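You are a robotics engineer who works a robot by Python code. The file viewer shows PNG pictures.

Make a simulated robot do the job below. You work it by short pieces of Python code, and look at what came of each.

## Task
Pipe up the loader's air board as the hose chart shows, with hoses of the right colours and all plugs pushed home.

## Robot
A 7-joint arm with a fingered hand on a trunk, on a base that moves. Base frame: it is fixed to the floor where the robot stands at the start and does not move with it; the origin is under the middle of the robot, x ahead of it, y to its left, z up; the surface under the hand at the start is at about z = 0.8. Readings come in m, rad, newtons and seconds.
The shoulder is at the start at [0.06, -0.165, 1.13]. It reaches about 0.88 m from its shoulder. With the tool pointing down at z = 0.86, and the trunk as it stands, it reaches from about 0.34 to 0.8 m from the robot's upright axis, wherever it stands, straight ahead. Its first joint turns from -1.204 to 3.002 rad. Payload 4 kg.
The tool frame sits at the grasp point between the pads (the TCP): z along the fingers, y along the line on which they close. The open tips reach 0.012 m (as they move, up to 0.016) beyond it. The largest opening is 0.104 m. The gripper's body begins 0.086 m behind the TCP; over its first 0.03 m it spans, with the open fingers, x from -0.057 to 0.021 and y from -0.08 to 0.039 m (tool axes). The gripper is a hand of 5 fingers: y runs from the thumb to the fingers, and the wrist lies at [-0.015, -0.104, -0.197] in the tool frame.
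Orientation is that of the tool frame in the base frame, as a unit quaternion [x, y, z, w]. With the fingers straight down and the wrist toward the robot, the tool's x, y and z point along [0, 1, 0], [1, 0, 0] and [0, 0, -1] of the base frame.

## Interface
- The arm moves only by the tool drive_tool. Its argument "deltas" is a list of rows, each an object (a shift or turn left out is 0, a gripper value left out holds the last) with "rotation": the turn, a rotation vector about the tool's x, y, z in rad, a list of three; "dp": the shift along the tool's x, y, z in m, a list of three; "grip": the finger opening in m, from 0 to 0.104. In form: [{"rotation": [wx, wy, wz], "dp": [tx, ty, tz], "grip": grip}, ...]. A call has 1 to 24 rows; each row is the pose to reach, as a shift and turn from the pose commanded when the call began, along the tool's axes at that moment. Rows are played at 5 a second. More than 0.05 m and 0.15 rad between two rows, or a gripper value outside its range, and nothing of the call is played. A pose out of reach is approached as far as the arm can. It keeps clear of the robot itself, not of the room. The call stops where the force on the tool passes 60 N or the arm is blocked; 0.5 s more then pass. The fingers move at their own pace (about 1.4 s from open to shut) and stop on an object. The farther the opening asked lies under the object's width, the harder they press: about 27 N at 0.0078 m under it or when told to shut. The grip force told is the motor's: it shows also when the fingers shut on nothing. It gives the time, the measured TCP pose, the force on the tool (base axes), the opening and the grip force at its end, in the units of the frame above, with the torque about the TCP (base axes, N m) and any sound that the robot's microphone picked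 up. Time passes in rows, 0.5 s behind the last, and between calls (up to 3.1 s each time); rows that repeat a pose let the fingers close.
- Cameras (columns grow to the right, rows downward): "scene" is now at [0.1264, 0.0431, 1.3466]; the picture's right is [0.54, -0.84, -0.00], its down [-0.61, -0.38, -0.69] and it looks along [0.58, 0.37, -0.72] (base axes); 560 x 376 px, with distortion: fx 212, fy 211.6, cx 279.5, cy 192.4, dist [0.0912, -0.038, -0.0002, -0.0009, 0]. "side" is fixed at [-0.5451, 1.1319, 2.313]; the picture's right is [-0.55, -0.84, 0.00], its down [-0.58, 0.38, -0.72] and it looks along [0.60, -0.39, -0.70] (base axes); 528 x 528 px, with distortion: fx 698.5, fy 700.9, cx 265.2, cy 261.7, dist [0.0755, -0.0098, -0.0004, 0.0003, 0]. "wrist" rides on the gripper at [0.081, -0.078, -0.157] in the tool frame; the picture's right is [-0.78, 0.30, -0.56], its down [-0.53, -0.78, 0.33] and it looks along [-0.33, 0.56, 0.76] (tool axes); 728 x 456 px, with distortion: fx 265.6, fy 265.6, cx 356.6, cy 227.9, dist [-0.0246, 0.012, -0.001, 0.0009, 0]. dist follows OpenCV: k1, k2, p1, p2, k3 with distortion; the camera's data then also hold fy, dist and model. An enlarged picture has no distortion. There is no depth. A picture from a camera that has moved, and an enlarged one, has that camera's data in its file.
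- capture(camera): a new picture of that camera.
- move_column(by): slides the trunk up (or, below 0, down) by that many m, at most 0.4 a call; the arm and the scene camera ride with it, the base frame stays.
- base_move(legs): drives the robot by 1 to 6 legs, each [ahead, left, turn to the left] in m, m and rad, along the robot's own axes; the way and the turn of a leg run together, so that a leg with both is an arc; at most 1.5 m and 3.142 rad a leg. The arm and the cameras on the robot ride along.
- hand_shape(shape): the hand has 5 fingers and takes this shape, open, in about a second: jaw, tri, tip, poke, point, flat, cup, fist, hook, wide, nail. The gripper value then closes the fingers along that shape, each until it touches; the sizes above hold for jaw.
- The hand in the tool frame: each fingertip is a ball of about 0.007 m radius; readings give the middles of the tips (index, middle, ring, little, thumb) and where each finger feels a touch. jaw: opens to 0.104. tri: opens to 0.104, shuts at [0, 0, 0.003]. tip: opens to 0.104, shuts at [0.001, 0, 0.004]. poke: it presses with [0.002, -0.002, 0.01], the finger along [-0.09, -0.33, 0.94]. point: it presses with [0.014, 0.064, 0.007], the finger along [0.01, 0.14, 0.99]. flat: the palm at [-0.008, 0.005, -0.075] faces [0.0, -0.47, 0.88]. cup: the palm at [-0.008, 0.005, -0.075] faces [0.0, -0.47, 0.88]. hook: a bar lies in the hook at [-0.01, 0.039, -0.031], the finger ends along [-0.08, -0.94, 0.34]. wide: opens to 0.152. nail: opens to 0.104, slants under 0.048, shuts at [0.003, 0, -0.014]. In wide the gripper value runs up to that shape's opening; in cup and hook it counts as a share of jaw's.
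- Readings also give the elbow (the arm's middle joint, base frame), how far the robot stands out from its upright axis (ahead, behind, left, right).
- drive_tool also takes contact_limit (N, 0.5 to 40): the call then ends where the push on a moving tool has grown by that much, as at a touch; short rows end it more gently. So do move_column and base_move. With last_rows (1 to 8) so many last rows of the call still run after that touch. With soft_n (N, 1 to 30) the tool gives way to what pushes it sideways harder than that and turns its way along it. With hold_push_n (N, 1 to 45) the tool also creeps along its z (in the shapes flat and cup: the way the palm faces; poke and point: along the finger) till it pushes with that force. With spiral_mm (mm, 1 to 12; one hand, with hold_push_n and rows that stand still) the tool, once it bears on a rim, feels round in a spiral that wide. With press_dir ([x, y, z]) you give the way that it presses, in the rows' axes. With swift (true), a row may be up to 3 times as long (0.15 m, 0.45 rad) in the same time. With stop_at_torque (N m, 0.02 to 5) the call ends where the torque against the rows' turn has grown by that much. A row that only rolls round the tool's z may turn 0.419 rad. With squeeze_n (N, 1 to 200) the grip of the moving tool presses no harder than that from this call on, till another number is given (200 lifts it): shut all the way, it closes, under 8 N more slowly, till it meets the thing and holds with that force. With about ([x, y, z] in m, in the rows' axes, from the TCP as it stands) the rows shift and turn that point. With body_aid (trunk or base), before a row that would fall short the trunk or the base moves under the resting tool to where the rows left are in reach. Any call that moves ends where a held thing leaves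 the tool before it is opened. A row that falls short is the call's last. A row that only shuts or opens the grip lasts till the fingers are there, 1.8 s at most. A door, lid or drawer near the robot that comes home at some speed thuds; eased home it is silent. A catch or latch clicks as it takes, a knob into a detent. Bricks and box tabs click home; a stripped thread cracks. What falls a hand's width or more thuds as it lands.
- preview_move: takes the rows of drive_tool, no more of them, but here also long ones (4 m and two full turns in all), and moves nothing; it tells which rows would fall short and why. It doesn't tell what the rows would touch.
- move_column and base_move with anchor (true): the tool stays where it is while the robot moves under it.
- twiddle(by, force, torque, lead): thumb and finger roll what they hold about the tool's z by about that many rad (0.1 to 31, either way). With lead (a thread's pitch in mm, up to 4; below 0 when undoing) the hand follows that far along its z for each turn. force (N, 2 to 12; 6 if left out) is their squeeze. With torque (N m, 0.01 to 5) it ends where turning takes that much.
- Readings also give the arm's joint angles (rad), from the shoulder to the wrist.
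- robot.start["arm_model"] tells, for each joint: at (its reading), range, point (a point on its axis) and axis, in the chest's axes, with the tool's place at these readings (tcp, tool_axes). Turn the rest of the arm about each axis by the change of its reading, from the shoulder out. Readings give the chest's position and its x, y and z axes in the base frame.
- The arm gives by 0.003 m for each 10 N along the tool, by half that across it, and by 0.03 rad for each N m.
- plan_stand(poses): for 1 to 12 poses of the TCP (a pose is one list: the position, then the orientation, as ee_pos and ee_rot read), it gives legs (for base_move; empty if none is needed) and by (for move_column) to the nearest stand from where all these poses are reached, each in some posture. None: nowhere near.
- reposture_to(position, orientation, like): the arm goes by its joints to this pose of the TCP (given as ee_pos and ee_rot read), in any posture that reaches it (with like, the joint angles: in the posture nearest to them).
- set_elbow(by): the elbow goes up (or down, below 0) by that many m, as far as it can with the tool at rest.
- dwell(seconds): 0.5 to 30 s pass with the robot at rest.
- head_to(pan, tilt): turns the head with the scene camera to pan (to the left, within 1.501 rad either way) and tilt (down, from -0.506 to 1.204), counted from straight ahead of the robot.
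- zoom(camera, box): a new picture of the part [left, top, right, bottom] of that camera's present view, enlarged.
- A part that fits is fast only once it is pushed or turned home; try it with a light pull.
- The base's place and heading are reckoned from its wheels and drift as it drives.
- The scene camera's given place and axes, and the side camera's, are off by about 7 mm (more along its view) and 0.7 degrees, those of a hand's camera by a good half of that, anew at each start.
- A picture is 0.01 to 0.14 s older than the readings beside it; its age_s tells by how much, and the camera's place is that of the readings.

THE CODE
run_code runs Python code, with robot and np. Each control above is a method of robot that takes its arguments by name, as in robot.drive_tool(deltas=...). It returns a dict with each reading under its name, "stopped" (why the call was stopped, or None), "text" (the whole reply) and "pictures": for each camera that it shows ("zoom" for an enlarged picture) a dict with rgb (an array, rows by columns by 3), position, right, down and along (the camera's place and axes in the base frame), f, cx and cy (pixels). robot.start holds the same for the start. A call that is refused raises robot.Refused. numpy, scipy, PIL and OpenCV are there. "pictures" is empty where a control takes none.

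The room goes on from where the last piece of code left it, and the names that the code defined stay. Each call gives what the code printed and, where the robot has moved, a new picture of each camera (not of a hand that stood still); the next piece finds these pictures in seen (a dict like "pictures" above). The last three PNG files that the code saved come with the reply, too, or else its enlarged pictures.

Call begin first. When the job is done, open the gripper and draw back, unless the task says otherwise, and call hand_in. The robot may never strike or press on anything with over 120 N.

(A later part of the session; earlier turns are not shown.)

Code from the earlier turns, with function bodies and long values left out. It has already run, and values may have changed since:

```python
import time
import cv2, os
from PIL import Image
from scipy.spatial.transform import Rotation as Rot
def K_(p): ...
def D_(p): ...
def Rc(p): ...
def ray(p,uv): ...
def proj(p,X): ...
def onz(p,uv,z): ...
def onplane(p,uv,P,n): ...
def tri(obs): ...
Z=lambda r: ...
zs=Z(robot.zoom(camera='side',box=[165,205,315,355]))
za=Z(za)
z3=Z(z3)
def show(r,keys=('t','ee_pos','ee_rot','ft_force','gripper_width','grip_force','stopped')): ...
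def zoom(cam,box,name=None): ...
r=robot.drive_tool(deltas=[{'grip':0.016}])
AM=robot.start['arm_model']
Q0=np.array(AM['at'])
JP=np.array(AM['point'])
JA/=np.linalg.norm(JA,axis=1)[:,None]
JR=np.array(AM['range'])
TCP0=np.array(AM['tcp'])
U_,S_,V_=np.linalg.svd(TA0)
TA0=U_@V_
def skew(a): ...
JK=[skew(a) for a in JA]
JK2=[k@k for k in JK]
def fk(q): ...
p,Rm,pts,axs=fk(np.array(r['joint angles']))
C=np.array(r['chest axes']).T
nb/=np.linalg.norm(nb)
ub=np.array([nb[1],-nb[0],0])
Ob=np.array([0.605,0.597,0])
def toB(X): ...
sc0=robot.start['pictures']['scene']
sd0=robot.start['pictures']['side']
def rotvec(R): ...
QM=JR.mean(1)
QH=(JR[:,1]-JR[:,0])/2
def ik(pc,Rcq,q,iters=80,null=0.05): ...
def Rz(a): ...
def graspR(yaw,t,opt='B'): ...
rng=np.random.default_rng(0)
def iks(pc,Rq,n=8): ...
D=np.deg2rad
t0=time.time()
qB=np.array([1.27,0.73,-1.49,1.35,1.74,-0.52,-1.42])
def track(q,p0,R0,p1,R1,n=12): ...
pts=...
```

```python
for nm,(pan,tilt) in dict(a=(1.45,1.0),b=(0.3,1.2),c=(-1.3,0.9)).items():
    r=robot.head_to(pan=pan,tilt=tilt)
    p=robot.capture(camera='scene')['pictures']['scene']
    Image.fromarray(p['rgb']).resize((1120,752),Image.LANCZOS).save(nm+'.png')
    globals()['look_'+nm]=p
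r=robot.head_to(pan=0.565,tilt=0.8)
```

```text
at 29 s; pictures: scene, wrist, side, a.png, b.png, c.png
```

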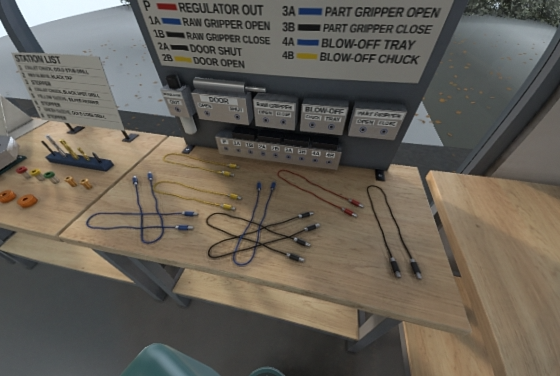

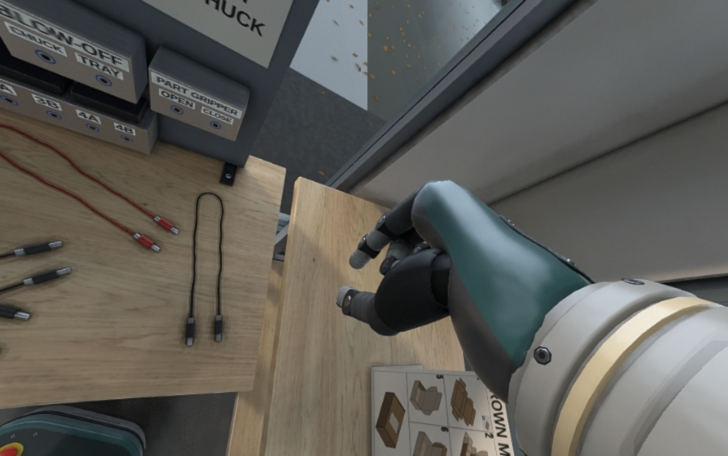

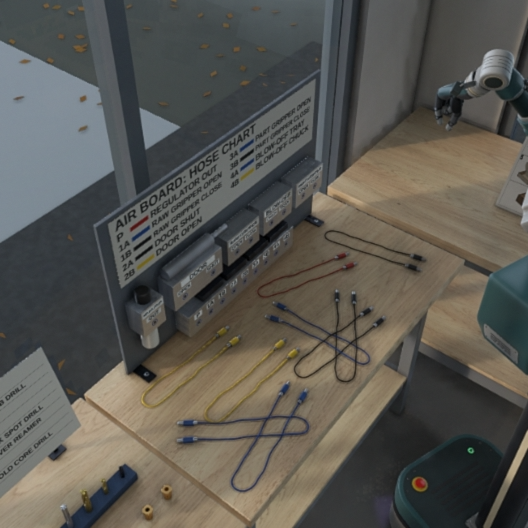

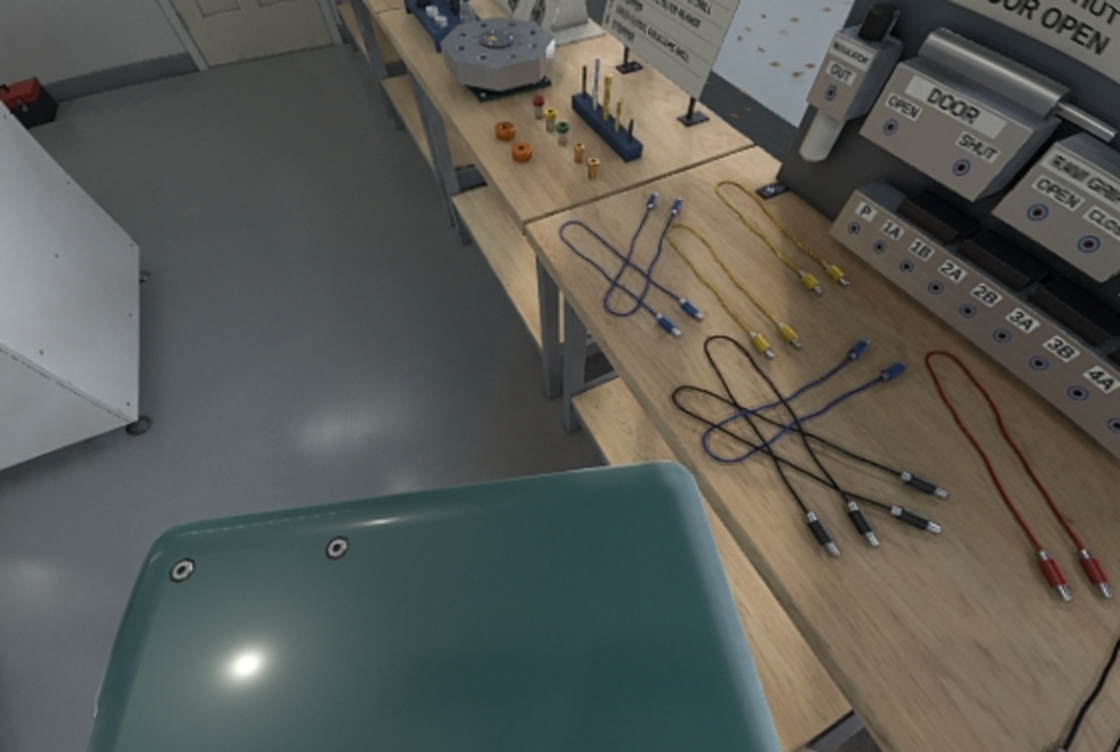

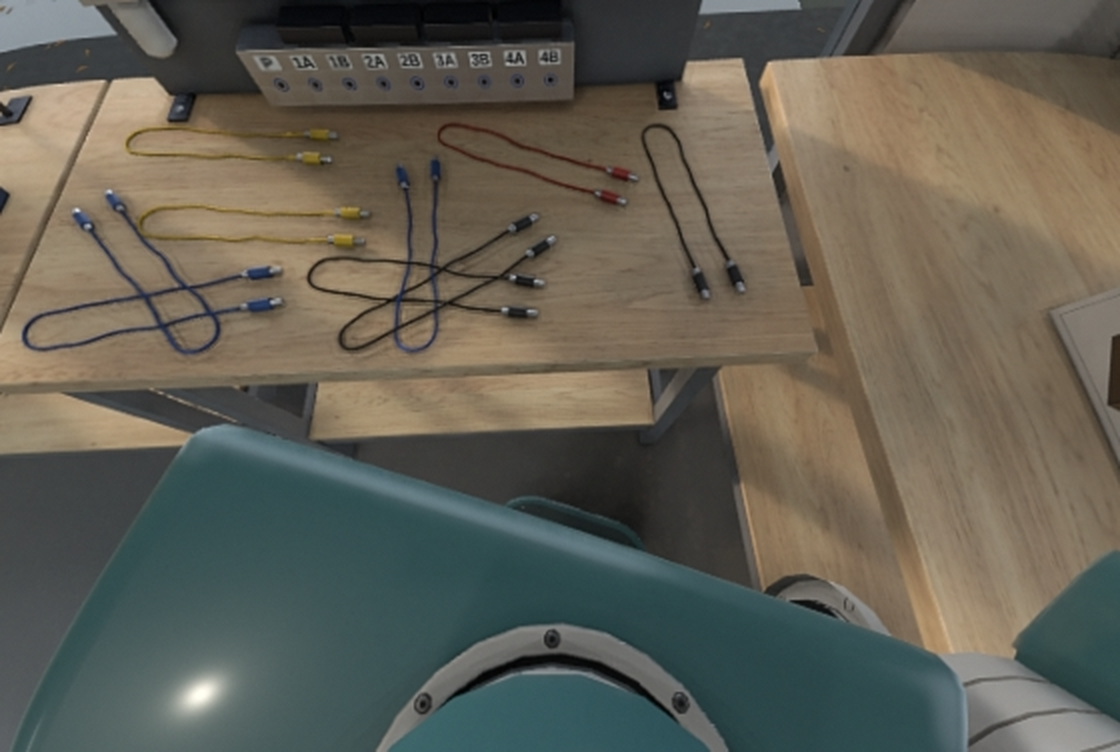

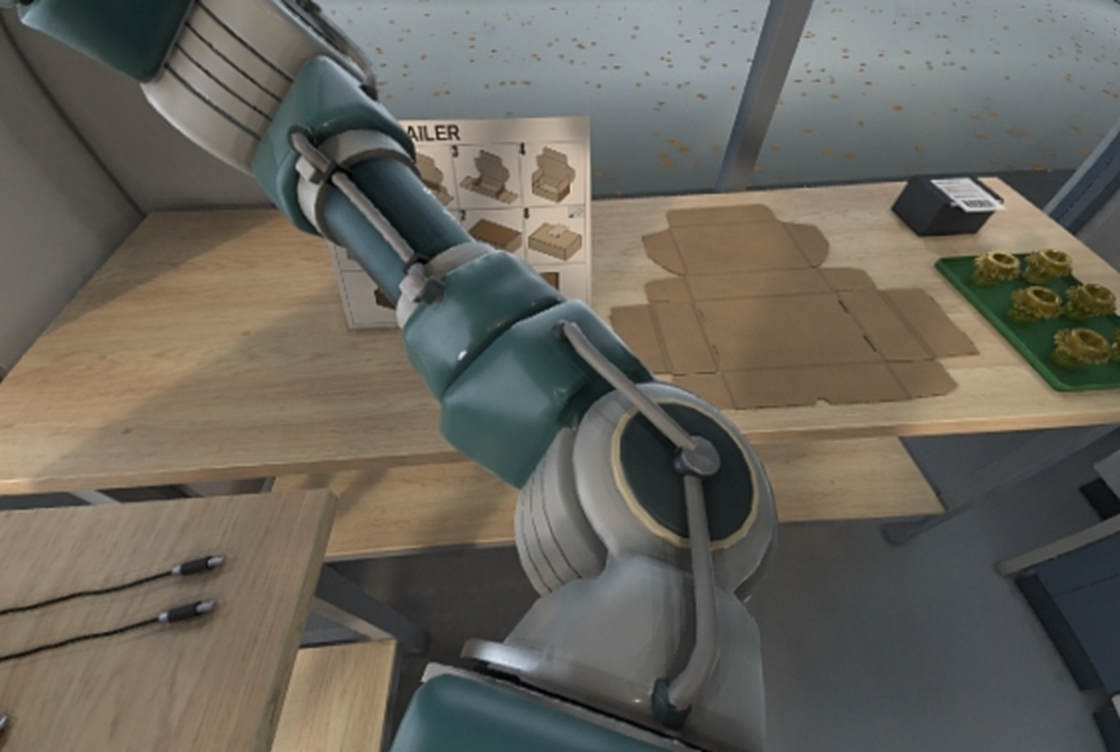

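```python
for nm,uv in dict(cabfoot=(138,430),cab2=(146,280),cab3=(0,470),leg=(572,430),leg2=(552,396)).items(): print(nm,toB(onz(look_a,np.array(uv)/2,0.0)))
print(toB(onz(look_b,np.array((650,440))/2,0.0)))
for nm,uv in dict(y1=(319,134),y2=(312,158),fe1=(20,393),fe2=(815,353)).items(): print(nm,toB(onz(look_b,np.array(uv)/2,0.81)))
print(toB(onz(sd0,(223,332),0.81)),toB(onz(sd0,(234,341),0.81)))
print(tri([(za,(102,280)),(zs,(203,445))]),toB(tri([(za,(102,280)),(zs,(203,445))])[0]))
print(toB(tri([(za,(80,310)),(zs,(246,478))])[0]))
print('manifold corner',toB(tri([(za,(53,235)),(zs,(89,464))])[0]),toB(tri([(za,(39,171)),(zs,(84,399))])[0]))
```

```text
cabfoot [-0.8947 -1.659   0.    ]
cab2 [-1.6695 -1.6486  0.    ]
cab3 [-0.9258 -2.0528  0.    ]
leg [-0.2593 -0.3564  0.    ]
leg2 [-0.4154 -0.3605  0.    ]
[ 0.6844 -0.3422  0.    ]
y1 [ 0.0292 -0.0256  0.81  ]
y2 [ 0.0262 -0.0754  0.81  ]
fe1 [-0.2559 -0.454   0.81  ]
fe2 [ 0.7265 -0.4248  0.81  ]
[ 0.0445 -0.0469  0.81  ] [ 0.0389 -0.0917  0.81  ]
(array([0.5705, 0.5443, 0.8253]), [0.004311899049504358, 0.004311899049504237]) [ 0.0388 -0.0495  0.8253]
[ 0.0349 -0.0967  0.8237]
manifold corner [-0.0366  0.0011  0.8344] [-0.0349  0.0002  0.912 ]
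at 29 s; pictures: none, as the robot has not moved
```

```python
ST={}
def upd(r):
    if 'ee_pos' in r:
        ST['r']=r;ST['p']=np.array(r['ee_pos'],float);ST['R']=Rot.from_quat(r['ee_rot']).as_matrix()
        if 'joint angles' in r: ST['q']=np.array(r['joint angles'])
    return r
def brief(r=None):
    r=r or ST['r']
    print('t',r['t'],'p',r['ee_pos'],'F',r.get('mean force',r['ft_force']),'w',r['gripper_width'],'gf',r['grip_force'],'q',r['joint angles'],'stop',r['stopped'], {k:v for k,v in r.items() if 'sound' in k or 'touch' in k or 'heard' in k})
r=upd(robot.move_column(by=0.15));brief()
r=upd(robot.base_move(legs=[[-0.093,0.256,0],[0,0,D(18.6)]]));print(r['text'])
r=upd(robot.head_to(pan=0.0,tilt=0.85))
```

```text
t 31.8 p [0.5367, -0.1315, 1.4167] F [-0.1, 0.8, 0.8] w 0.0148 gf 0.0 q [1.881, 0.583, -0.908, 1.546, 1.25, -2.018, 0.796] stop None {}
t: 34.9
ee_pos: [0.4576, 0.2947, 1.4182]
ee_rot: [0.588, 0.809, 0.0, -0.001]
ft_force: [-0.8, -0.2, 0.4]
torque: [0.0, -0.01, 0.01]
gripper_width: 0.0148
grip_force: 0.1
shape: tip
fingertips: [[0.0011, 0.0158, 0.004], [-0.0088, -0.0039, -0.0469], [-0.0247, -0.0072, -0.0545], [-0.0362, -0.0078, -0.0624], [0.0004, -0.0157, 0.0035]]
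joint angles: [1.885, 0.583, -0.908, 1.546, 1.25, -2.019, 0.796]
elbow: [0.3302, 0.0391, 1.3814]
trunk travel left (down, up): [-0.773, 0.137]
robot x, y, heading: [-0.0967, 0.2523, 0.318]
stands out: [0.578, 0.24, 0.24, 0.424]
chest position: [-0.0885, 0.2534, 1.2786]
chest axes: [[0.9508, 0.3099, -0.0024], [-0.3099, 0.9508, 0.0027], [0.0032, -0.0018, 1.0]]
head pan, tilt: [0.565, 0.801]
at 36 s; pictures: scene, wrist, side
```

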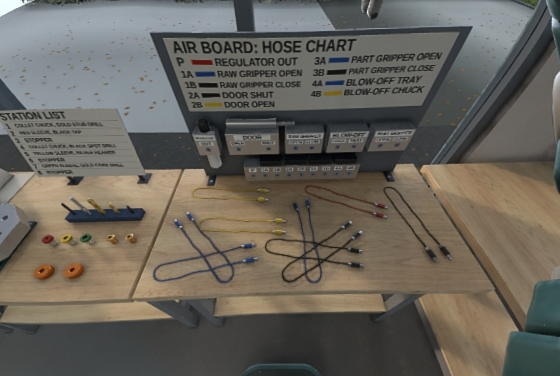

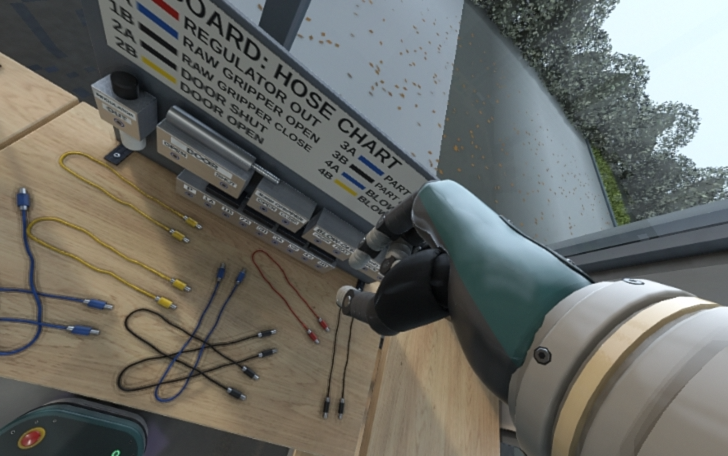

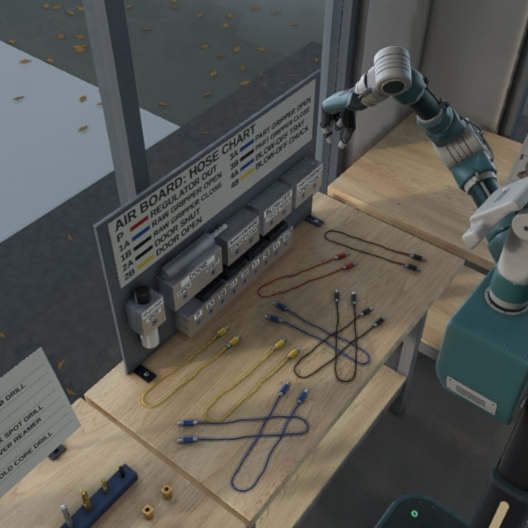

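```python
WB={'O':Ob.copy(),'R':np.array([ub,nb,[0,0,1.]]).T}
def w2b(X): return WB['O']+WB['R']@np.array(X,float)
def b2w(X): return WB['R'].T@(np.array(X,float)-WB['O'])
def GR(yaw,t,opt='B',roll=0):
    # degrees; tool orientation in base frame for a nose heading yaw (0 = into the board, + = left)
    Rw=graspR(D(yaw+90),D(t),opt)
    n=np.array([-np.sin(D(yaw)),np.cos(D(yaw)),0])
    return WB['R']@Rot.from_rotvec(n*D(roll)).as_matrix()@Rw
def mkrows(way,step=0.035,astep=0.12,p0=None,R0=None):
    # way: list of (p,R) in base; returns absolute interpolated poses
    p=ST['p'] if p0 is None else p0;R=ST['R'] if R0 is None else R0;out=[]
    for p1,R1 in way:
        p1=np.array(p1,float);R1=R if R1 is None else R1
        rv=rotvec(R1@R.T);n=max(1,int(np.ceil(max(np.linalg.norm(p1-p)/step,np.linalg.norm(rv)/astep))))
        for a in np.linspace(0,1,n+1)[1:]: out.append((p+a*(p1-p),Rot.from_rotvec(a*rv).as_matrix()@R))
        p,R=p1,R1
    return out
def rel(poses,p0,R0,grip=None):
    rows=[]
    for p,R in poses:
        d={'dp':(R0.T@(p-p0)).tolist(),'rotation':rotvec(R0.T@R).tolist()}
        if grip is not None:d['grip']=grip
        rows.append(d)
    return rows
def preview(way):
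    ps=mkrows(way,0.2,0.5)[:24]
    return robot.preview_move(deltas=rel(ps,ST['p'],ST['R']))['text']
def go(way,step=0.035,astep=0.12,grip=None,tol=0.012,**kw):
    ps=mkrows(way,step,astep)
    while ps:
        n=min(len(ps),20);ch,ps=ps[:n],ps[n:]
        r=upd(robot.drive_tool(deltas=rel(ch,ST['p'],ST['R'],grip),**kw))
        e=np.linalg.norm(ST['p']-ch[-1][0]);ea=np.linalg.norm(rotvec(ST['R'].T@ch[-1][1]))
        if r['stopped'] or e>tol or ea>0.06:
            if 'contact_limit' not in kw or not r['stopped']: print('GO short: err %.4f %.3f'%(e,ea),r['stopped'])
            return False
    return True
def where():
    r=ST['r'];print('W',b2w(ST['p']),'F_w',(WB['R'].T@np.array(r.get('mean force',r['ft_force']))).round(1),'w',r['gripper_width'],'gf',r['grip_force'],'q',np.round(ST['q'],2),'elbowW',b2w(r['elbow']).round(2),r['stopped'] or '')
upd(robot.dwell(seconds=0.5));where()
way=[(w2b([0.25,-0.25,1.25]),GR(-60,15)),(w2b([0.2,-0.2,1.05]),GR(0,42))]
print(preview(way))
```

```text
W [ 0.239  -0.2362  1.418 ] F_w [0.  0.1 0.1] w 0.0148 gf 0.1 q [ 1.88  0.58 -0.91  1.54  1.25 -2.02  0.8 ] elbowW [ 0.44 -0.44  1.38] 
every row is in reach
fingertips at the last pose, as now bent (base frame): [[0.478, 0.358, 1.046], [0.458, 0.332, 1.091], [0.465, 0.331, 1.107], [0.469, 0.331, 1.12], [0.488, 0.329, 1.048]]
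at 37 s; pictures: scene, wrist, side
```

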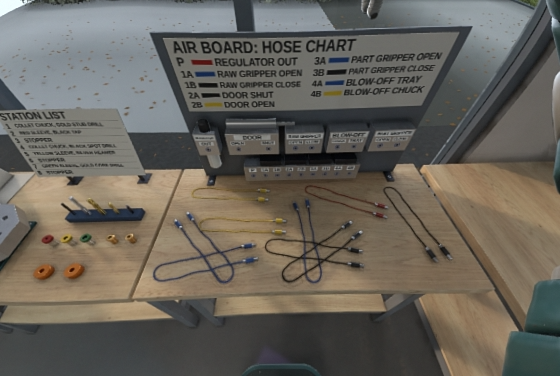

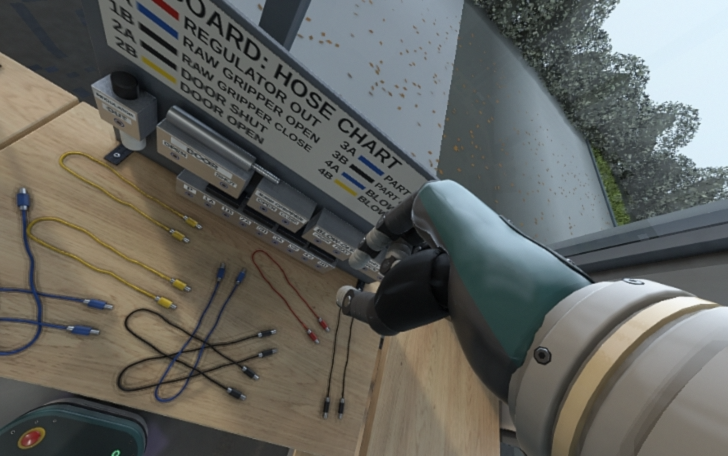

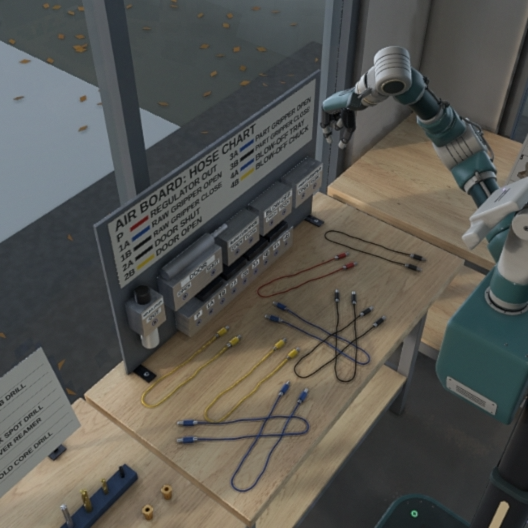

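```python
go(way);where();print(ST['r']['text'])
print({k:list(v.keys()) for k,v in ST['r']['pictures'].items()})
```

```text
W [ 0.2017 -0.2005  1.0514] F_w [-0.3 -0.5 -0.7] w 0.0148 gf 0.1 q [ 1.21  1.02 -1.33  1.98  1.25 -0.65 -0.83] elbowW [ 0.55 -0.53  1.21] 
t: 40.2
ee_pos: [0.4795, 0.3418, 1.0514]
ee_rot: [-0.149, 0.922, 0.058, 0.354]
ft_force: [-0.6, 0.1, -0.7]
torque: [0.01, 0.0, -0.01]
gripper_width: 0.0148
grip_force: 0.1
shape: tip
fingertips: [[0.0011, 0.0158, 0.004], [-0.0088, -0.0039, -0.0469], [-0.0247, -0.0072, -0.0545], [-0.0362, -0.0078, -0.0624], [0.0004, -0.0157, 0.0035]]
joint angles: [1.208, 1.016, -1.332, 1.981, 1.246, -0.649, -0.831]
elbow: [0.2755, -0.0915, 1.209]
joints allow a turn about the tool's z of: [2.967, -3.665]
trunk travel left (down, up): [-0.773, 0.137]
robot x, y, heading: [-0.0966, 0.2523, 0.318]
stands out: [0.589, 0.24, 0.24, 0.519]
chest position: [-0.0887, 0.2534, 1.274]
chest axes: [[0.9506, 0.3103, -0.0025], [-0.3103, 0.9506, 0.0029], [0.0033, -0.002, 1.0]]
head pan, tilt: [0.0, 0.852]
{}
at 40 s; pictures: scene, wrist, side
```

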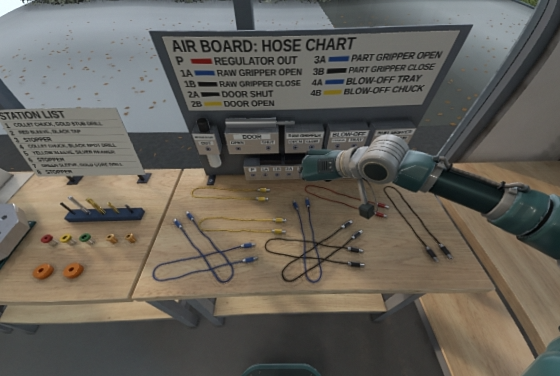

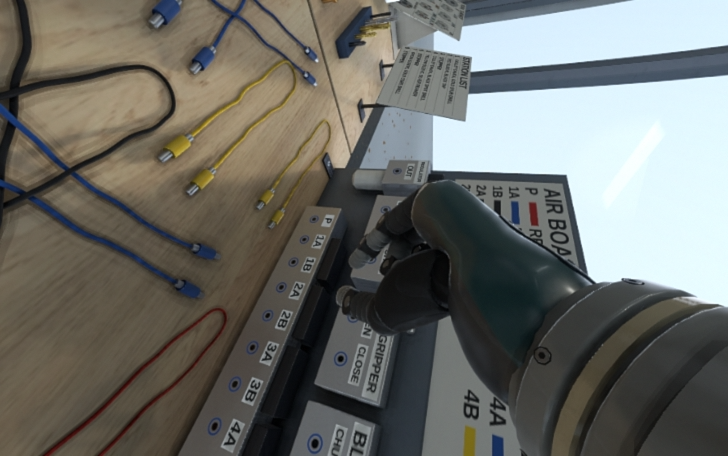

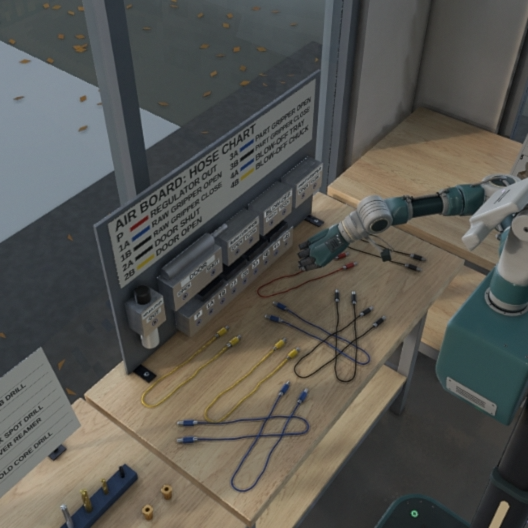

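```python
PORT={k:np.array([0.05*i,0,0.865]) for i,k in enumerate(['P','1A','1B','2A','2B','3A','3B','4A','4B'])}
for k,s_ in dict(REG=-0.15,DO=-0.04,DS=0.069,RO=0.168,RC=0.227,BC=0.327,BT=0.385,PO=0.48,PC=0.54).items(): PORT[k]=np.array([s_,0,1.003])
def cap(cam): return robot.capture(camera=cam)['pictures'][cam]
HE={'rv':np.zeros(3),'t':np.zeros(3)}   # correction in the camera's own axes
def fix(p):
    R=Rc(p);q=dict(p);q['position']=np.array(p['position'])+R@HE['t'];R2=R@Rot.from_rotvec(HE['rv']).as_matrix()
    q['right'],q['down'],q['along']=R2.T;return q
def zbox(uv,half,W=728,H=456):
    hx=half*W/H;l=int(np.clip(uv[0]-hx,0,W-2*hx));t=int(np.clip(uv[1]-half,0,H-2*half))
    return [l,t,int(l+2*hx),int(t+2*half)]
def rings(zp):
    im=zp['rgb'].astype(float);im=cv2.GaussianBlur(im,(0,0),1.0)
    m=((im[...,2]-im[...,0])/(im.sum(2)/3+10)>0.3).astype(np.uint8)
    cs,hi=cv2.findContours(m,cv2.RETR_CCOMP,cv2.CHAIN_APPROX_NONE);out=[]
    for i,c in enumerate(cs):
        if hi[0][i][3]>=0 or hi[0][i][2]<0 or len(c)<30: continue
        e=cv2.fitEllipse(c);ar=np.pi*e[1][0]*e[1][1]/4
        if abs(cv2.contourArea(c)/ar-1)>0.04: continue
        j=hi[0][i][2];best=0
        while j>=0: best=max(best,cv2.contourArea(cs[j]));j=hi[0][j][0]
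        if best<0.25*ar: continue
        out.append((np.array(e[0]),max(e[1]),min(e[1])))
    return out
def see_ports(keys=None,tol=0.02):
    p=cap('wrist');pf=fix(p);obs=[]
    for k in (keys or PORT):
        X=w2b(PORT[k]);c=(X-pf['position'])@Rc(pf)
        if c[2]<0.08: continue
        uv=proj(pf,X)[0]
        if not(15<uv[0]<713 and 15<uv[1]<441): continue
        zp=zoom('wrist',zbox(uv,40));zf=fix(zp)
        best=None
        for cen,a,b in rings(zp):
            o,d=ray(zf,cen);e=np.linalg.norm(np.cross(X-o,d))
            if e<tol and (best is None or e<best[0]):best=(e,cen,a,b)
        if best: obs.append((k,{a:b for a,b in zp.items() if a!='rgb'},best[1],best[0],best[2]*c[2]/zp['f']))
    return obs
def tiny(): Image.fromarray(np.zeros((8,8,3),np.uint8)).save('t.png')
OBS=[]
o=see_ports();OBS.append(o);print([(k,round(e*1000,1),round(a*1000,1)) for k,_,_,e,a in o])
tiny()
```

```text
[('P', np.float64(9.7), np.float64(17.9)), ('1A', np.float64(8.2), np.float64(18.1)), ('1B', np.float64(6.7), np.float64(18.5)), ('2A', np.float64(5.0), np.float64(19.0)), ('2B', np.float64(3.7), np.float64(19.8)), ('3A', np.float64(3.4), np.float64(20.7)), ('3B', np.float64(4.5), np.float64(22.0)), ('4A', np.float64(6.4), np.float64(23.6)), ('REG', np.float64(15.4), np.float64(18.3)), ('RC', np.float64(9.3), np.float64(19.8))]
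at 40 s; pictures: t.png
```

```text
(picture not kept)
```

```python
views=[((0.05,-0.15,1.05),0,42,0),((0.0,-0.15,1.15),10,42,0),((0.12,-0.15,1.17),-20,42,0),((0.12,-0.14,0.98),-25,35,0),((0.25,-0.13,0.97),0,42,0),((0.27,-0.15,1.15),0,42,25),((0.35,-0.15,1.05),-25,42,-20),((0.45,-0.15,1.13),-20,42,0),((0.42,-0.14,1.0),0,50,0),((0.3,-0.2,1.1),-50,30,0),((0.2,-0.15,1.05),20,25,0),((0.15,-0.15,1.1),0,65,-25)]
for P_,yaw,t,ro in views:
    ok=go([(w2b(P_),GR(yaw,t,roll=ro))])
    upd(robot.dwell(seconds=0.5))
    o=see_ports();OBS.append(o);print(ok,[(k,int(e*1000)) for k,_,_,e,a in o]);where()
tiny()
```

```text
True [('P', 5), ('1A', 3), ('1B', 3), ('2A', 4), ('2B', 6), ('REG', 12), ('DS', 9)]
W [ 0.0489 -0.1514  1.0485] F_w [-0.3  0.   0.2] w 0.0148 gf 0.0 q [ 1.24  0.55 -1.34  1.73  0.97 -0.78 -0.58] elbowW [ 0.43 -0.43  1.18] 
True [('P', 0), ('1A', 1), ('1B', 3), ('2A', 6), ('REG', 8), ('DO', 6), ('DS', 5)]
W [-0.0002 -0.1501  1.1488] F_w [ 0.4 -0.2 -0.1] w 0.0148 gf 0.0 q [ 1.42  0.44 -1.29  1.63  1.32 -0.87 -0.83] elbowW [ 0.4  -0.4   1.23] 
True [('P', 4), ('1A', 3), ('1B', 1), ('2A', 2), ('2B', 3), ('3A', 5), ('3B', 7), ('4A', 9), ('REG', 11), ('DO', 8), ('DS', 4), ('RO', 2), ('RC', 3), ('BC', 11)]
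W [ 0.1194 -0.1472  1.1711] F_w [-0.3 -0.2 -0.2] w 0.0148 gf 0.1 q [ 1.47  0.64 -1.28  1.87  0.93 -1.1  -0.2 ] elbowW [ 0.46 -0.43  1.25] 
True [('P', 8), ('1A', 7), ('1B', 6), ('2A', 6), ('2B', 7), ('3A', 9), ('3B', 11), ('REG', 16), ('DO', 14), ('RC', 12)]
W [ 0.1208 -0.1395  0.9792] F_w [-0.4 -0.2 -0.1] w 0.0148 gf 0.0 q [ 1.14  0.6  -1.38  1.72  0.62 -0.88 -0.05] elbowW [ 0.45 -0.45  1.16] 
True [('P', 12), ('1A', 10), ('1B', 9), ('2A', 8), ('2B', 6), ('3A', 5), ('3B', 4), ('4A', 6), ('REG', 16), ('DO', 15), ('BC', 13)]
W [ 0.2513 -0.1265  0.9731] F_w [ 0.2 -0.1 -0.2] w 0.0149 gf 0.0 q [ 1.25  0.93 -1.54  1.58  1.72 -0.45 -1.41] elbowW [ 0.53 -0.51  1.21] 
True [('P', 9), ('1A', 8), ('1B', 6), ('2A', 5), ('2B', 3), ('3A', 2), ('3B', 0), ('REG', 13), ('DO', 12), ('DS', 10), ('RO', 8), ('RC', 7), ('BC', 5)]
W [ 0.2688 -0.1516  1.1449] F_w [ 0.1  0.1 -0.3] w 0.0149 gf 0.2 q [ 1.17  1.13 -1.14  1.7   2.29 -0.58 -1.62] elbowW [ 0.57 -0.56  1.22] 
True [('P', 11), ('1A', 10), ('1B', 9), ('2A', 7), ('2B', 5), ('3A', 3), ('3B', 1), ('4A', 1), ('DO', 14), ('DS', 13), ('RO', 11), ('PO', 10), ('PC', 12)]
W [ 0.3506 -0.1516  1.0535] F_w [ 0.3 -0.4 -0.2] w 0.0149 gf 0.2 q [ 1.52  1.02 -1.62  1.82  1.03 -0.96 -0.54] elbowW [ 0.55 -0.52  1.26] 
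True [('P', 15), ('1A', 14), ('1B', 13), ('2A', 11), ('2B', 10), ('3A', 8), ('3B', 6), ('4A', 4), ('DO', 17), ('DS', 16), ('RO', 14), ('RC', 13), ('BC', 6), ('BT', 5), ('PO', 4), ('PC', 6)]
W [ 0.4489 -0.1523  1.1261] F_w [-0.5 -0.   0.5] w 0.0149 gf 0.1 q [ 1.48  1.32 -1.44  1.68  1.73 -0.68 -1.21] elbowW [ 0.59 -0.61  1.28] 
True [('P', 13), ('1A', 13), ('1B', 12), ('2A', 11), ('2B', 10), ('3A', 8), ('3B', 7), ('4A', 5), ('REG', 16), ('DO', 16), ('DS', 16), ('RO', 15), ('PO', 11)]
W [ 0.4197 -0.1405  1.002 ] F_w [ 0.  -0.1 -0.1] w 0.0149 gf 0.0 q [ 1.1   1.21 -1.35  1.48  2.35 -0.57 -2.23] elbowW [ 0.58 -0.59  1.22] 
True [('P', 12), ('1A', 10), ('1B', 9), ('2A', 7), ('2B', 4), ('3A', 2), ('3B', 2), ('4A', 3), ('DS', 13), ('RO', 10), ('RC', 9), ('BT', 8), ('PC', 13)]
W [ 0.2986 -0.1985  1.1001] F_w [ 0.3 -0.1  0.3] w 0.0149 gf 0.1 q [ 1.54  1.05 -1.53  2.05  0.89 -1.11  0.27] elbowW [ 0.55 -0.53  1.27] 
True [('P', 8), ('1A', 7), ('1B', 5), ('2A', 4), ('2B', 2), ('3A', 2), ('RO', 9), ('RC', 8)]
W [ 0.2001 -0.1487  1.0485] F_w [-0.  -0.2 -0.2] w 0.0149 gf 0.0 q [ 1.38  0.75 -1.39  1.39  2.   -1.08 -1.6 ] elbowW [ 0.48 -0.46  1.23] 
True [('P', 7), ('1A', 6), ('1B', 4), ('2A', 2), ('2B', 2), ('3A', 4), ('3B', 6), ('4A', 8), ('REG', 13), ('DO', 12), ('DS', 10), ('RO', 8), ('RC', 7), ('BC', 12)]
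W [ 0.1513 -0.1504  1.1002] F_w [ 0.4 -0.1  0.2] w 0.0149 gf 0.0 q [ 1.46  0.78 -1.56  1.99  0.69 -0.85 -0.69] elbowW [ 0.49 -0.46  1.25]
at 69 s; pictures: scene, wrist, side, t.png
```

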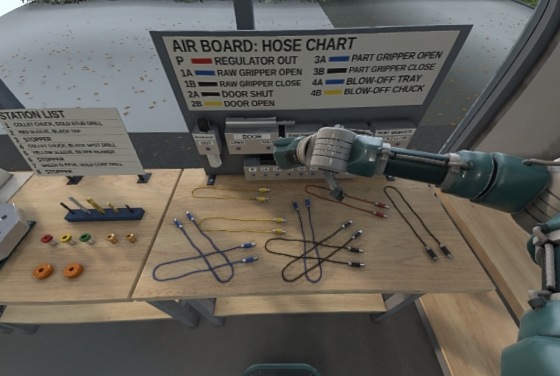

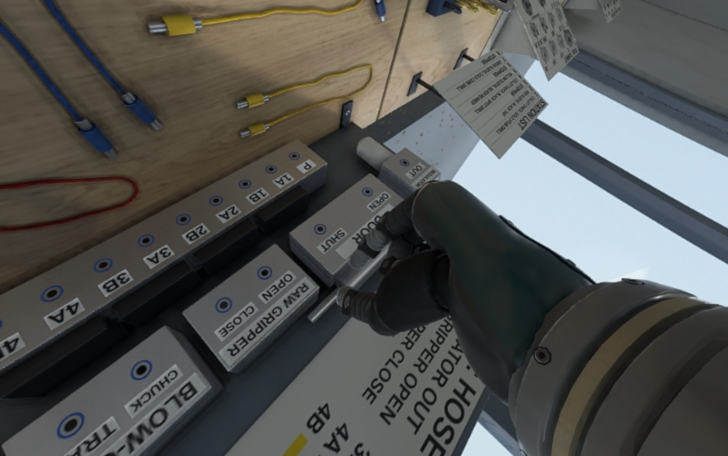

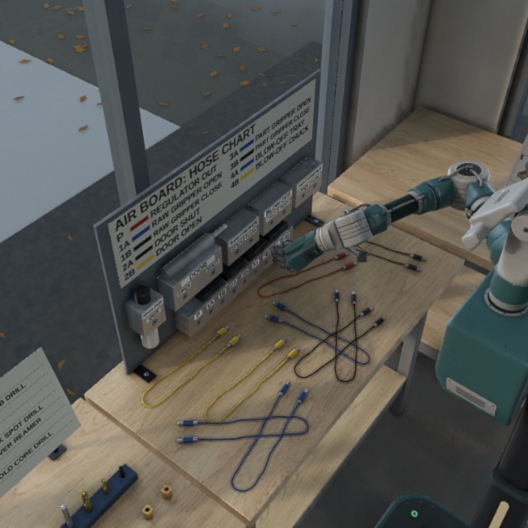

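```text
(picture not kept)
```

```python
from scipy.optimize import least_squares
keys=[k for k in PORT if sum(k==o[0] for v in OBS for o in v)>=2]
flat=[(vi,keys.index(o[0]),Rc(o[1]),np.array(o[1]['position']),np.array([(o[2][0]-o[1]['cx'])/o[1]['f'],(o[2][1]-o[1]['cy'])/o[1]['f'],1.])) for vi,v in enumerate(OBS) for o in v if o[0] in keys]
def resid(x,pv=False):
    Rh=Rot.from_rotvec(x[:3]).as_matrix();X=x[7:7+3*len(keys)].reshape(-1,3);out=[]
    V=x[7+3*len(keys):].reshape(-1,6) if pv else None
    for vi,ki,R,pos,n in flat:
        n=n*np.array([1+x[6],1+x[6],1]);d=Rh@n/np.linalg.norm(n);t=x[3:6]
        if pv: d=d+np.cross(V[vi,:3],d);t=t+V[vi,3:]
        c=R.T@(X[ki]-pos)-t
        out.append((c-d*(c@d))/ (0.0003 if pv else 0.001))
    out=np.concatenate(out)
    out=np.r_[out,x[:3]/0.01,x[3:6]/0.005,x[6]/0.005]
    if pv: out=np.r_[out,(V/np.array([.002]*3+[.0007]*3)).ravel()]
    return out
x0=np.r_[np.zeros(7),np.concatenate([w2b(PORT[k]) for k in keys])]
sol=least_squares(resid,x0,loss='soft_l1');x=sol.x
print('HE',x[:7]);rs=resid(x)[:3*len(flat)].reshape(-1,3);rn=np.linalg.norm(rs,axis=1);print('rms mm',np.sqrt((rn**2).mean()),rn.max())
for vi in range(len(OBS)): print(vi,np.mean([r_ for f_,r_ in zip(flat,rs) if f_[0]==vi],0).round(2))
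sol2=least_squares(resid,np.r_[x,np.zeros(6*len(OBS))],args=(True,),loss='soft_l1');x2=sol2.x
rs=resid(x2,True)[:3*len(flat)].reshape(-1,3)*0.3;print('HE2',x2[:7],'rms',np.sqrt((rs**2).sum(1).mean()))
print((x2[7+3*len(keys):].reshape(-1,6)*1000).round(1))
for k,X,X2 in zip(keys,x[7:].reshape(-1,3),x2[7:7+3*len(keys)].reshape(-1,3)): print(k,b2w(X),b2w(X2))
```

```text
HE [ 0.0024 -0.0006  0.0055 -0.0003  0.0005 -0.0066  0.0012]
rms mm 0.7663842420658141 2.182059979347055
0 [ 0.12 -0.59  0.13]
1 [-0.05 -0.31  0.09]
2 [-0.31  0.12 -0.26]
3 [-0.84 -0.29 -0.4 ]
4 [ 0.29  0.76 -0.08]
5 [-0.05  0.04 -0.03]
6 [0.46 0.17 0.25]
7 [-1.36  0.03  0.27]
8 [ 0.34 -0.15 -0.  ]
9 [-0.42 -0.01 -0.06]
10 [ 0.26 -0.22 -0.07]
11 [ 0.53  0.68 -0.18]
12 [0.52 0.1  0.21]
HE2 [ 0.0016  0.001   0.0048 -0.0004  0.0004 -0.0068  0.0013] rms 0.03945752267718416
[[ 0.6  0.5  1.2  0.1 -0.3 -0.2]
 [ 0.2  0.2  0.7 -0.1 -0.1  0.1]
 [-0.4 -0.9  0.4 -0.1  0.1 -0.3]
 [ 0.7 -1.2  0.1 -0.4 -0.1 -0.4]
 [-1.1  0.8 -0.8  0.1  0.5  0.2]
 [-0.   0.3  0.3 -0.   0.   0. ]
 [ 0.   0.2  0.1  0.1 -0.1  0.8]
 [-0.1 -1.1 -1.2 -0.7 -0.2  1.7]
 [ 0.3  0.1  1.4  0.2 -0.1 -0.2]
 [ 0.1 -0.3 -0.4 -0.3  0.  -0.2]
 [ 0.9  0.5 -0.4  0.2 -0.1 -0.4]
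 [-0.7  0.6 -0.1  0.2  0.4 -0. ]
 [-0.4  0.2 -0.9  0.3  0.1  0.1]]
P [0.0001 0.0048 0.8517] [0.0004 0.0049 0.8526]
1A [0.05   0.0055 0.8517] [0.0502 0.0055 0.8526]
1B [0.0999 0.0062 0.8517] [0.1001 0.0062 0.8526]
2A [0.1498 0.0069 0.8517] [0.15   0.0068 0.8526]
2B [0.1998 0.0073 0.8519] [0.1999 0.0075 0.8526]
3A [0.2497 0.0081 0.8518] [0.2498 0.0081 0.8527]
3B [0.2996 0.0089 0.8517] [0.2996 0.0087 0.8527]
4A [0.3495 0.0091 0.8523] [0.3495 0.0093 0.8527]
REG [-0.1499  0.0035  0.9894] [-0.1491  0.0029  0.9903]
DO [-0.0403  0.0049  0.9896] [-0.0395  0.0044  0.9903]
DS [0.07   0.0061 0.9898] [0.0701 0.0059 0.9903]
RO [0.17   0.0069 0.9898] [0.1699 0.0072 0.9903]
RC [0.2297 0.0085 0.9892] [0.2298 0.008  0.9903]
BC [0.3246 0.0096 0.9895] [0.3245 0.0093 0.9903]
BT [0.3846 0.0097 0.9895] [0.3844 0.0099 0.9904]
PO [0.4791 0.01   0.9907] [0.4791 0.011  0.9905]
PC [0.5388 0.0108 0.9905] [0.5388 0.0116 0.9906]
at 69 s; pictures: none, as the robot has not moved
```

```python
HE['rv']=np.array([0.0018,0.0005,0.005]);HE['t']=np.array([-0.0004,0.0004,-0.0067])
newO=w2b([0.0002,0.0049,0]);WB['R']=WB['R']@Rz(0.0126);WB['O']=newO
PORT={k:np.array([0.05*i,0,0.8522]) for i,k in enumerate(['P','1A','1B','2A','2B','3A','3B','4A','4B'])}
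for k,s_ in dict(REG=-0.15,DO=-0.04,DS=0.07,RO=0.17,RC=0.23,BC=0.325,BT=0.385,PO=0.48,PC=0.54).items(): PORT[k]=np.array([s_,0,0.990])
def wzoom(Xw,half=40,name=None,cam='wrist'):
    p=cap(cam);pf=fix(p) if cam=='wrist' else p
    uv=proj(pf,w2b(Xw))[0];H,W=p['rgb'].shape[:2]
    zp=zoom(cam,zbox(uv,half,W,H),name)
    return fix(zp) if cam=='wrist' else zp
go([(w2b([0.25,-0.22,1.05]),GR(-30,42)),(w2b([0.40,-0.2,0.93]),GR(-90,42))]);where()
v1=wzoom([0.49,-0.14,0.808],45,'a')
go([(w2b([0.5,-0.17,0.93]),GR(-50,10))]);where()
v2=wzoom([0.49,-0.14,0.808],45,'b')
```

```text
W [ 0.3999 -0.2009  0.9323] F_w [-0.2  0.1 -0.9] w 0.0149 gf 0.1 q [ 0.96  0.85 -1.33  1.75  0.2  -1.5   0.72] elbowW [ 0.5  -0.53  1.15] 
W [ 0.5025 -0.1684  0.931 ] F_w [0.7 0.4 0.4] w 0.0149 gf 0.0 q [ 1.03  1.11 -1.22  1.23  1.74 -0.76 -0.85] elbowW [ 0.56 -0.58  1.2 ]
at 75 s; pictures: scene, wrist, side, a.png, b.png
```

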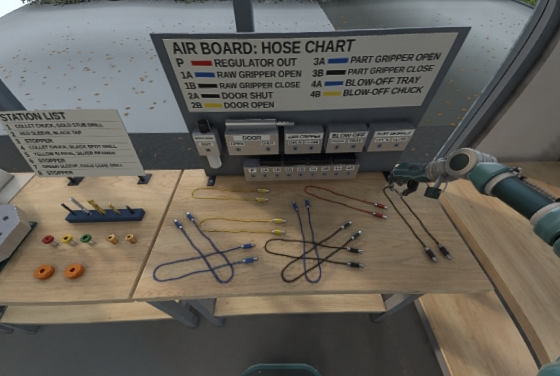

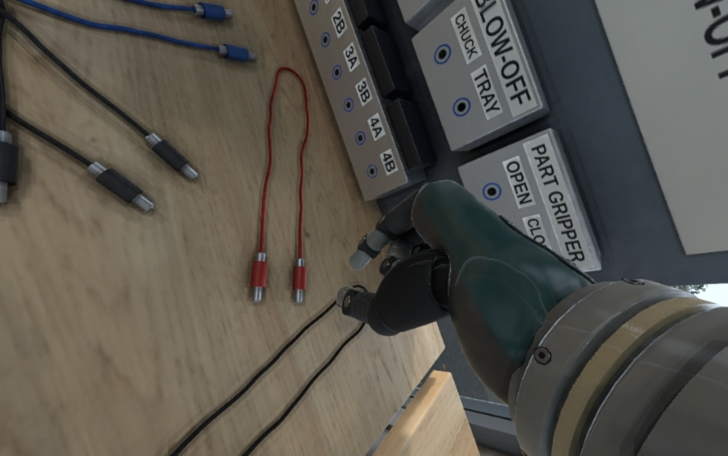

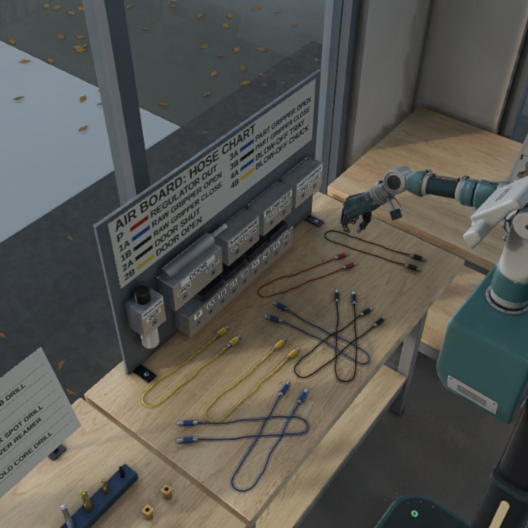

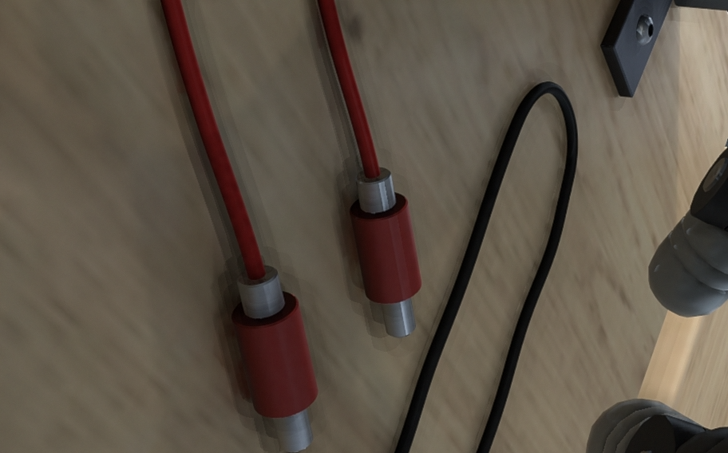

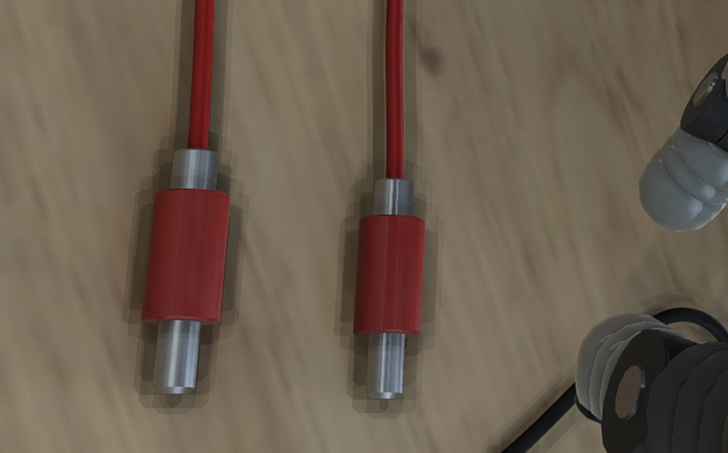

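```python
from scipy.ndimage import map_coordinates, gaussian_filter
for nm,a,b in [('c',(386,248),(390,275)),('tip',(401,327),(385,395)),('fer',(375,177),(393,182)),('c2',(275,355),(185,255))]:
    X,e=tri([(v1,a),(v2,b)]);print(nm,b2w(X),e)
DIM=np.array([0.008,0.026,0.0042,0.014,0.0046,0.008]) # R,L,rn,Ln,rf,Lf
def pproj(p,X):
    c=(np.atleast_2d(X)-p['position'])@p['_R'];return np.c_[p['cx']+p['f']*c[:,0]/c[:,2],p['cy']+p['f']*c[:,1]/c[:,2]]
def cyls(dim):
    R,L,rn,Ln,rf,Lf=dim
    return [(R,-L/2,L/2),(rn,L/2,L/2+Ln),(rf,-L/2-Lf,-L/2)]
def outline(p,c,a,dim):
    # 3D points on the plug's outline, with tangents
    v=p['position']-c;va=v@a;w=v-va*a;dw=np.linalg.norm(w);w=w/dw;u=np.cross(a,w);P=[];T=[];I=[]
    for ci,(r,h0,h1) in enumerate(cyls(dim)):
        th=np.arccos(min(r/dw,1))
        for sg in (1,-1):
            for f in np.linspace(0.08,0.92,[14,8,5][ci]):
                P.append(c+a*(h0+f*(h1-h0))+r*(w*np.cos(th)+sg*u*np.sin(th)));T.append(a);I.append((ci,0,1))
        for ei,h in enumerate((h0,h1)):
            if (ci==1 and ei==0) or (ci==2 and ei==1): continue
            facing=(va-h)*(1 if ei else -1)>0
            for ph in np.linspace(-1.1,1.1,[9,5,5][ci]):
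                for back in (0,1):
                    q=ph+back*np.pi
                    P.append(c+a*h+r*(w*np.cos(q)+u*np.sin(q)));T.append(-w*np.sin(q)+u*np.cos(q));I.append((ci,1+ei,int(facing or not back)))
    return np.array(P),np.array(T),np.array(I)
def hidden(p,P,c,a,dim,balls=()):
    o=p['position'];dd=o-P;dd/=np.linalg.norm(dd,axis=1)[:,None];hid=np.zeros(len(P),bool)
    for s_ in np.linspace(0.0005,0.06,60):
        Q=P+dd*s_-c;h=Q@a;rr=np.linalg.norm(Q-np.outer(h,a),axis=1)
        for r,h0,h1 in cyls(dim): hid|=(rr<r-0.0002)&(h>h0+0.0001)&(h<h1-0.0001)
    for B,r in balls:
        t=((B-P)*dd).sum(1);hid|=(np.linalg.norm(B-P-dd*np.maximum(t,0)[:,None],axis=1)<r)
    return hid
def prep(p):
    p['_R']=Rc(p)
    if '_g' not in p:
        im=np.sqrt(p['rgb'].astype(float)+4)*12;lum=im.mean(2,keepdims=True)
        im=np.concatenate([lum,(im-lum)*2.0],2)
        p['_g']=[(gaussian_filter(im[...,i],1.3,order=(0,1)),gaussian_filter(im[...,i],1.3,order=(1,0))) for i in range(4)]
    return p
def gscore(p,uv,n):
    s=0
    for gx,gy in p['_g']:
        co=[uv[...,1],uv[...,0]]
        s=s+(map_coordinates(gx,co,order=1)*n[...,0]+map_coordinates(gy,co,order=1)*n[...,1])**2
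    return np.sqrt(s)
def fitplug(ps,model,x0,sig,rngs=(14,9,6,4,3),balls=()):
    x=np.array(x0,float);x0=x.copy();sig=np.array(sig,float)
    for rg in rngs:
        c,a,dim=model(x);tg=[]
        for p in ps:
            prep(p);P,T,I=outline(p,c,a,dim);uv=pproj(p,P);t=pproj(p,P+T*1e-4)-uv;t/=np.linalg.norm(t,axis=1)[:,None]+1e-12;n=np.c_[-t[:,1],t[:,0]]
            H,W=p['rgb'].shape[:2]
            ok=(I[:,2]>0)&~hidden(p,P,c,a,dim,balls)&(uv[:,0]>4)&(uv[:,0]<W-4)&(uv[:,1]>4)&(uv[:,1]<H-4)
            ss=np.arange(-rg,rg+.01,0.25);U=uv[:,None]+ss[None,:,None]*n[:,None]
            g=gscore(p,U,np.broadcast_to(n[:,None],U.shape))*np.exp(-0.5*(ss/(rg*0.9))**2)
            j=g.argmax(1);gm=g.max(1);ok&=gm>0.8
            tg.append((ok,U[np.arange(len(j)),j],n,np.sqrt(np.clip(gm/4,0,1))))
        def f(y):
            c,a,dim=model(x0+y*sig);out=[]
            for p,(ok,U,n,w) in zip(ps,tg):
                uv=pproj(p,outline(p,c,a,dim)[0]);out.append((((uv-U)*n).sum(1)*w)[ok])
            return np.r_[np.concatenate(out),y]
        so=least_squares(f,(x-x0)/sig,loss='cauchy',f_scale=max(1,rg/4));x=x0+so.x*sig
    res=so.fun[:-len(x)]
    return x,(len(res),float(np.mean(np.abs(res)<1.0)))
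def draw(p,c,a,dim=None,im=None,col=(0,255,0),balls=()):
    dim=DIM if dim is None else dim;prep(p);im=p['rgb'].copy() if im is None else im
    P,T,I=outline(p,c,a,dim);ok=(I[:,2]>0)&~hidden(p,P,c,a,dim,balls)
    for u in pproj(p,P)[ok]: cv2.circle(im,(int(round(u[0]*8)),int(round(u[1]*8))),8,col,-1,cv2.LINE_AA,3)
    return im
def nose(yaw,pitch=0): return WB['R']@np.array([-np.sin(D(yaw))*np.cos(D(pitch)),np.cos(D(yaw))*np.cos(D(pitch)),np.sin(D(pitch))])
c0=b2w(tri([(v1,(386,248)),(v2,(390,275))])[0])
m=lambda x:(w2b(x[:3]),nose(x[3],x[4]),x[5:])
x,qual=fitplug([v1,v2],m,np.r_[c0,-112,0,DIM],[.003]*3+[5,3]+[.002]*6,rngs=(14,14,9,6,4,3,3));print(x,qual)
c,a,dim=m(x);Image.fromarray(np.hstack([draw(v1,c,a,dim)[100:420,280:500],draw(v2,c,a,dim)[100:420,280:500]])).resize((880,640),Image.LANCZOS).save('a.png')
```

```text
c [ 0.5012 -0.1394  0.8078] [0.00017018935451734146, 0.00017018935451722326]
tip [ 0.5252 -0.1499  0.8071] [2.3930196155777744e-05, 2.393019615579437e-05]
fer [ 0.4817 -0.1306  0.8084] [0.00017093984781057847, 0.00017093984781076747]
c2 [ 0.4804 -0.1827  0.8079] [0.00022460486718629493, 0.00022460486718617898]
[   0.5015   -0.139     0.8071 -115.1786   -0.4954    0.0073    0.0258    0.0039    0.0137    0.0044    0.0088] (178, 0.9325842696629213)
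at 75 s; pictures: a.png
```

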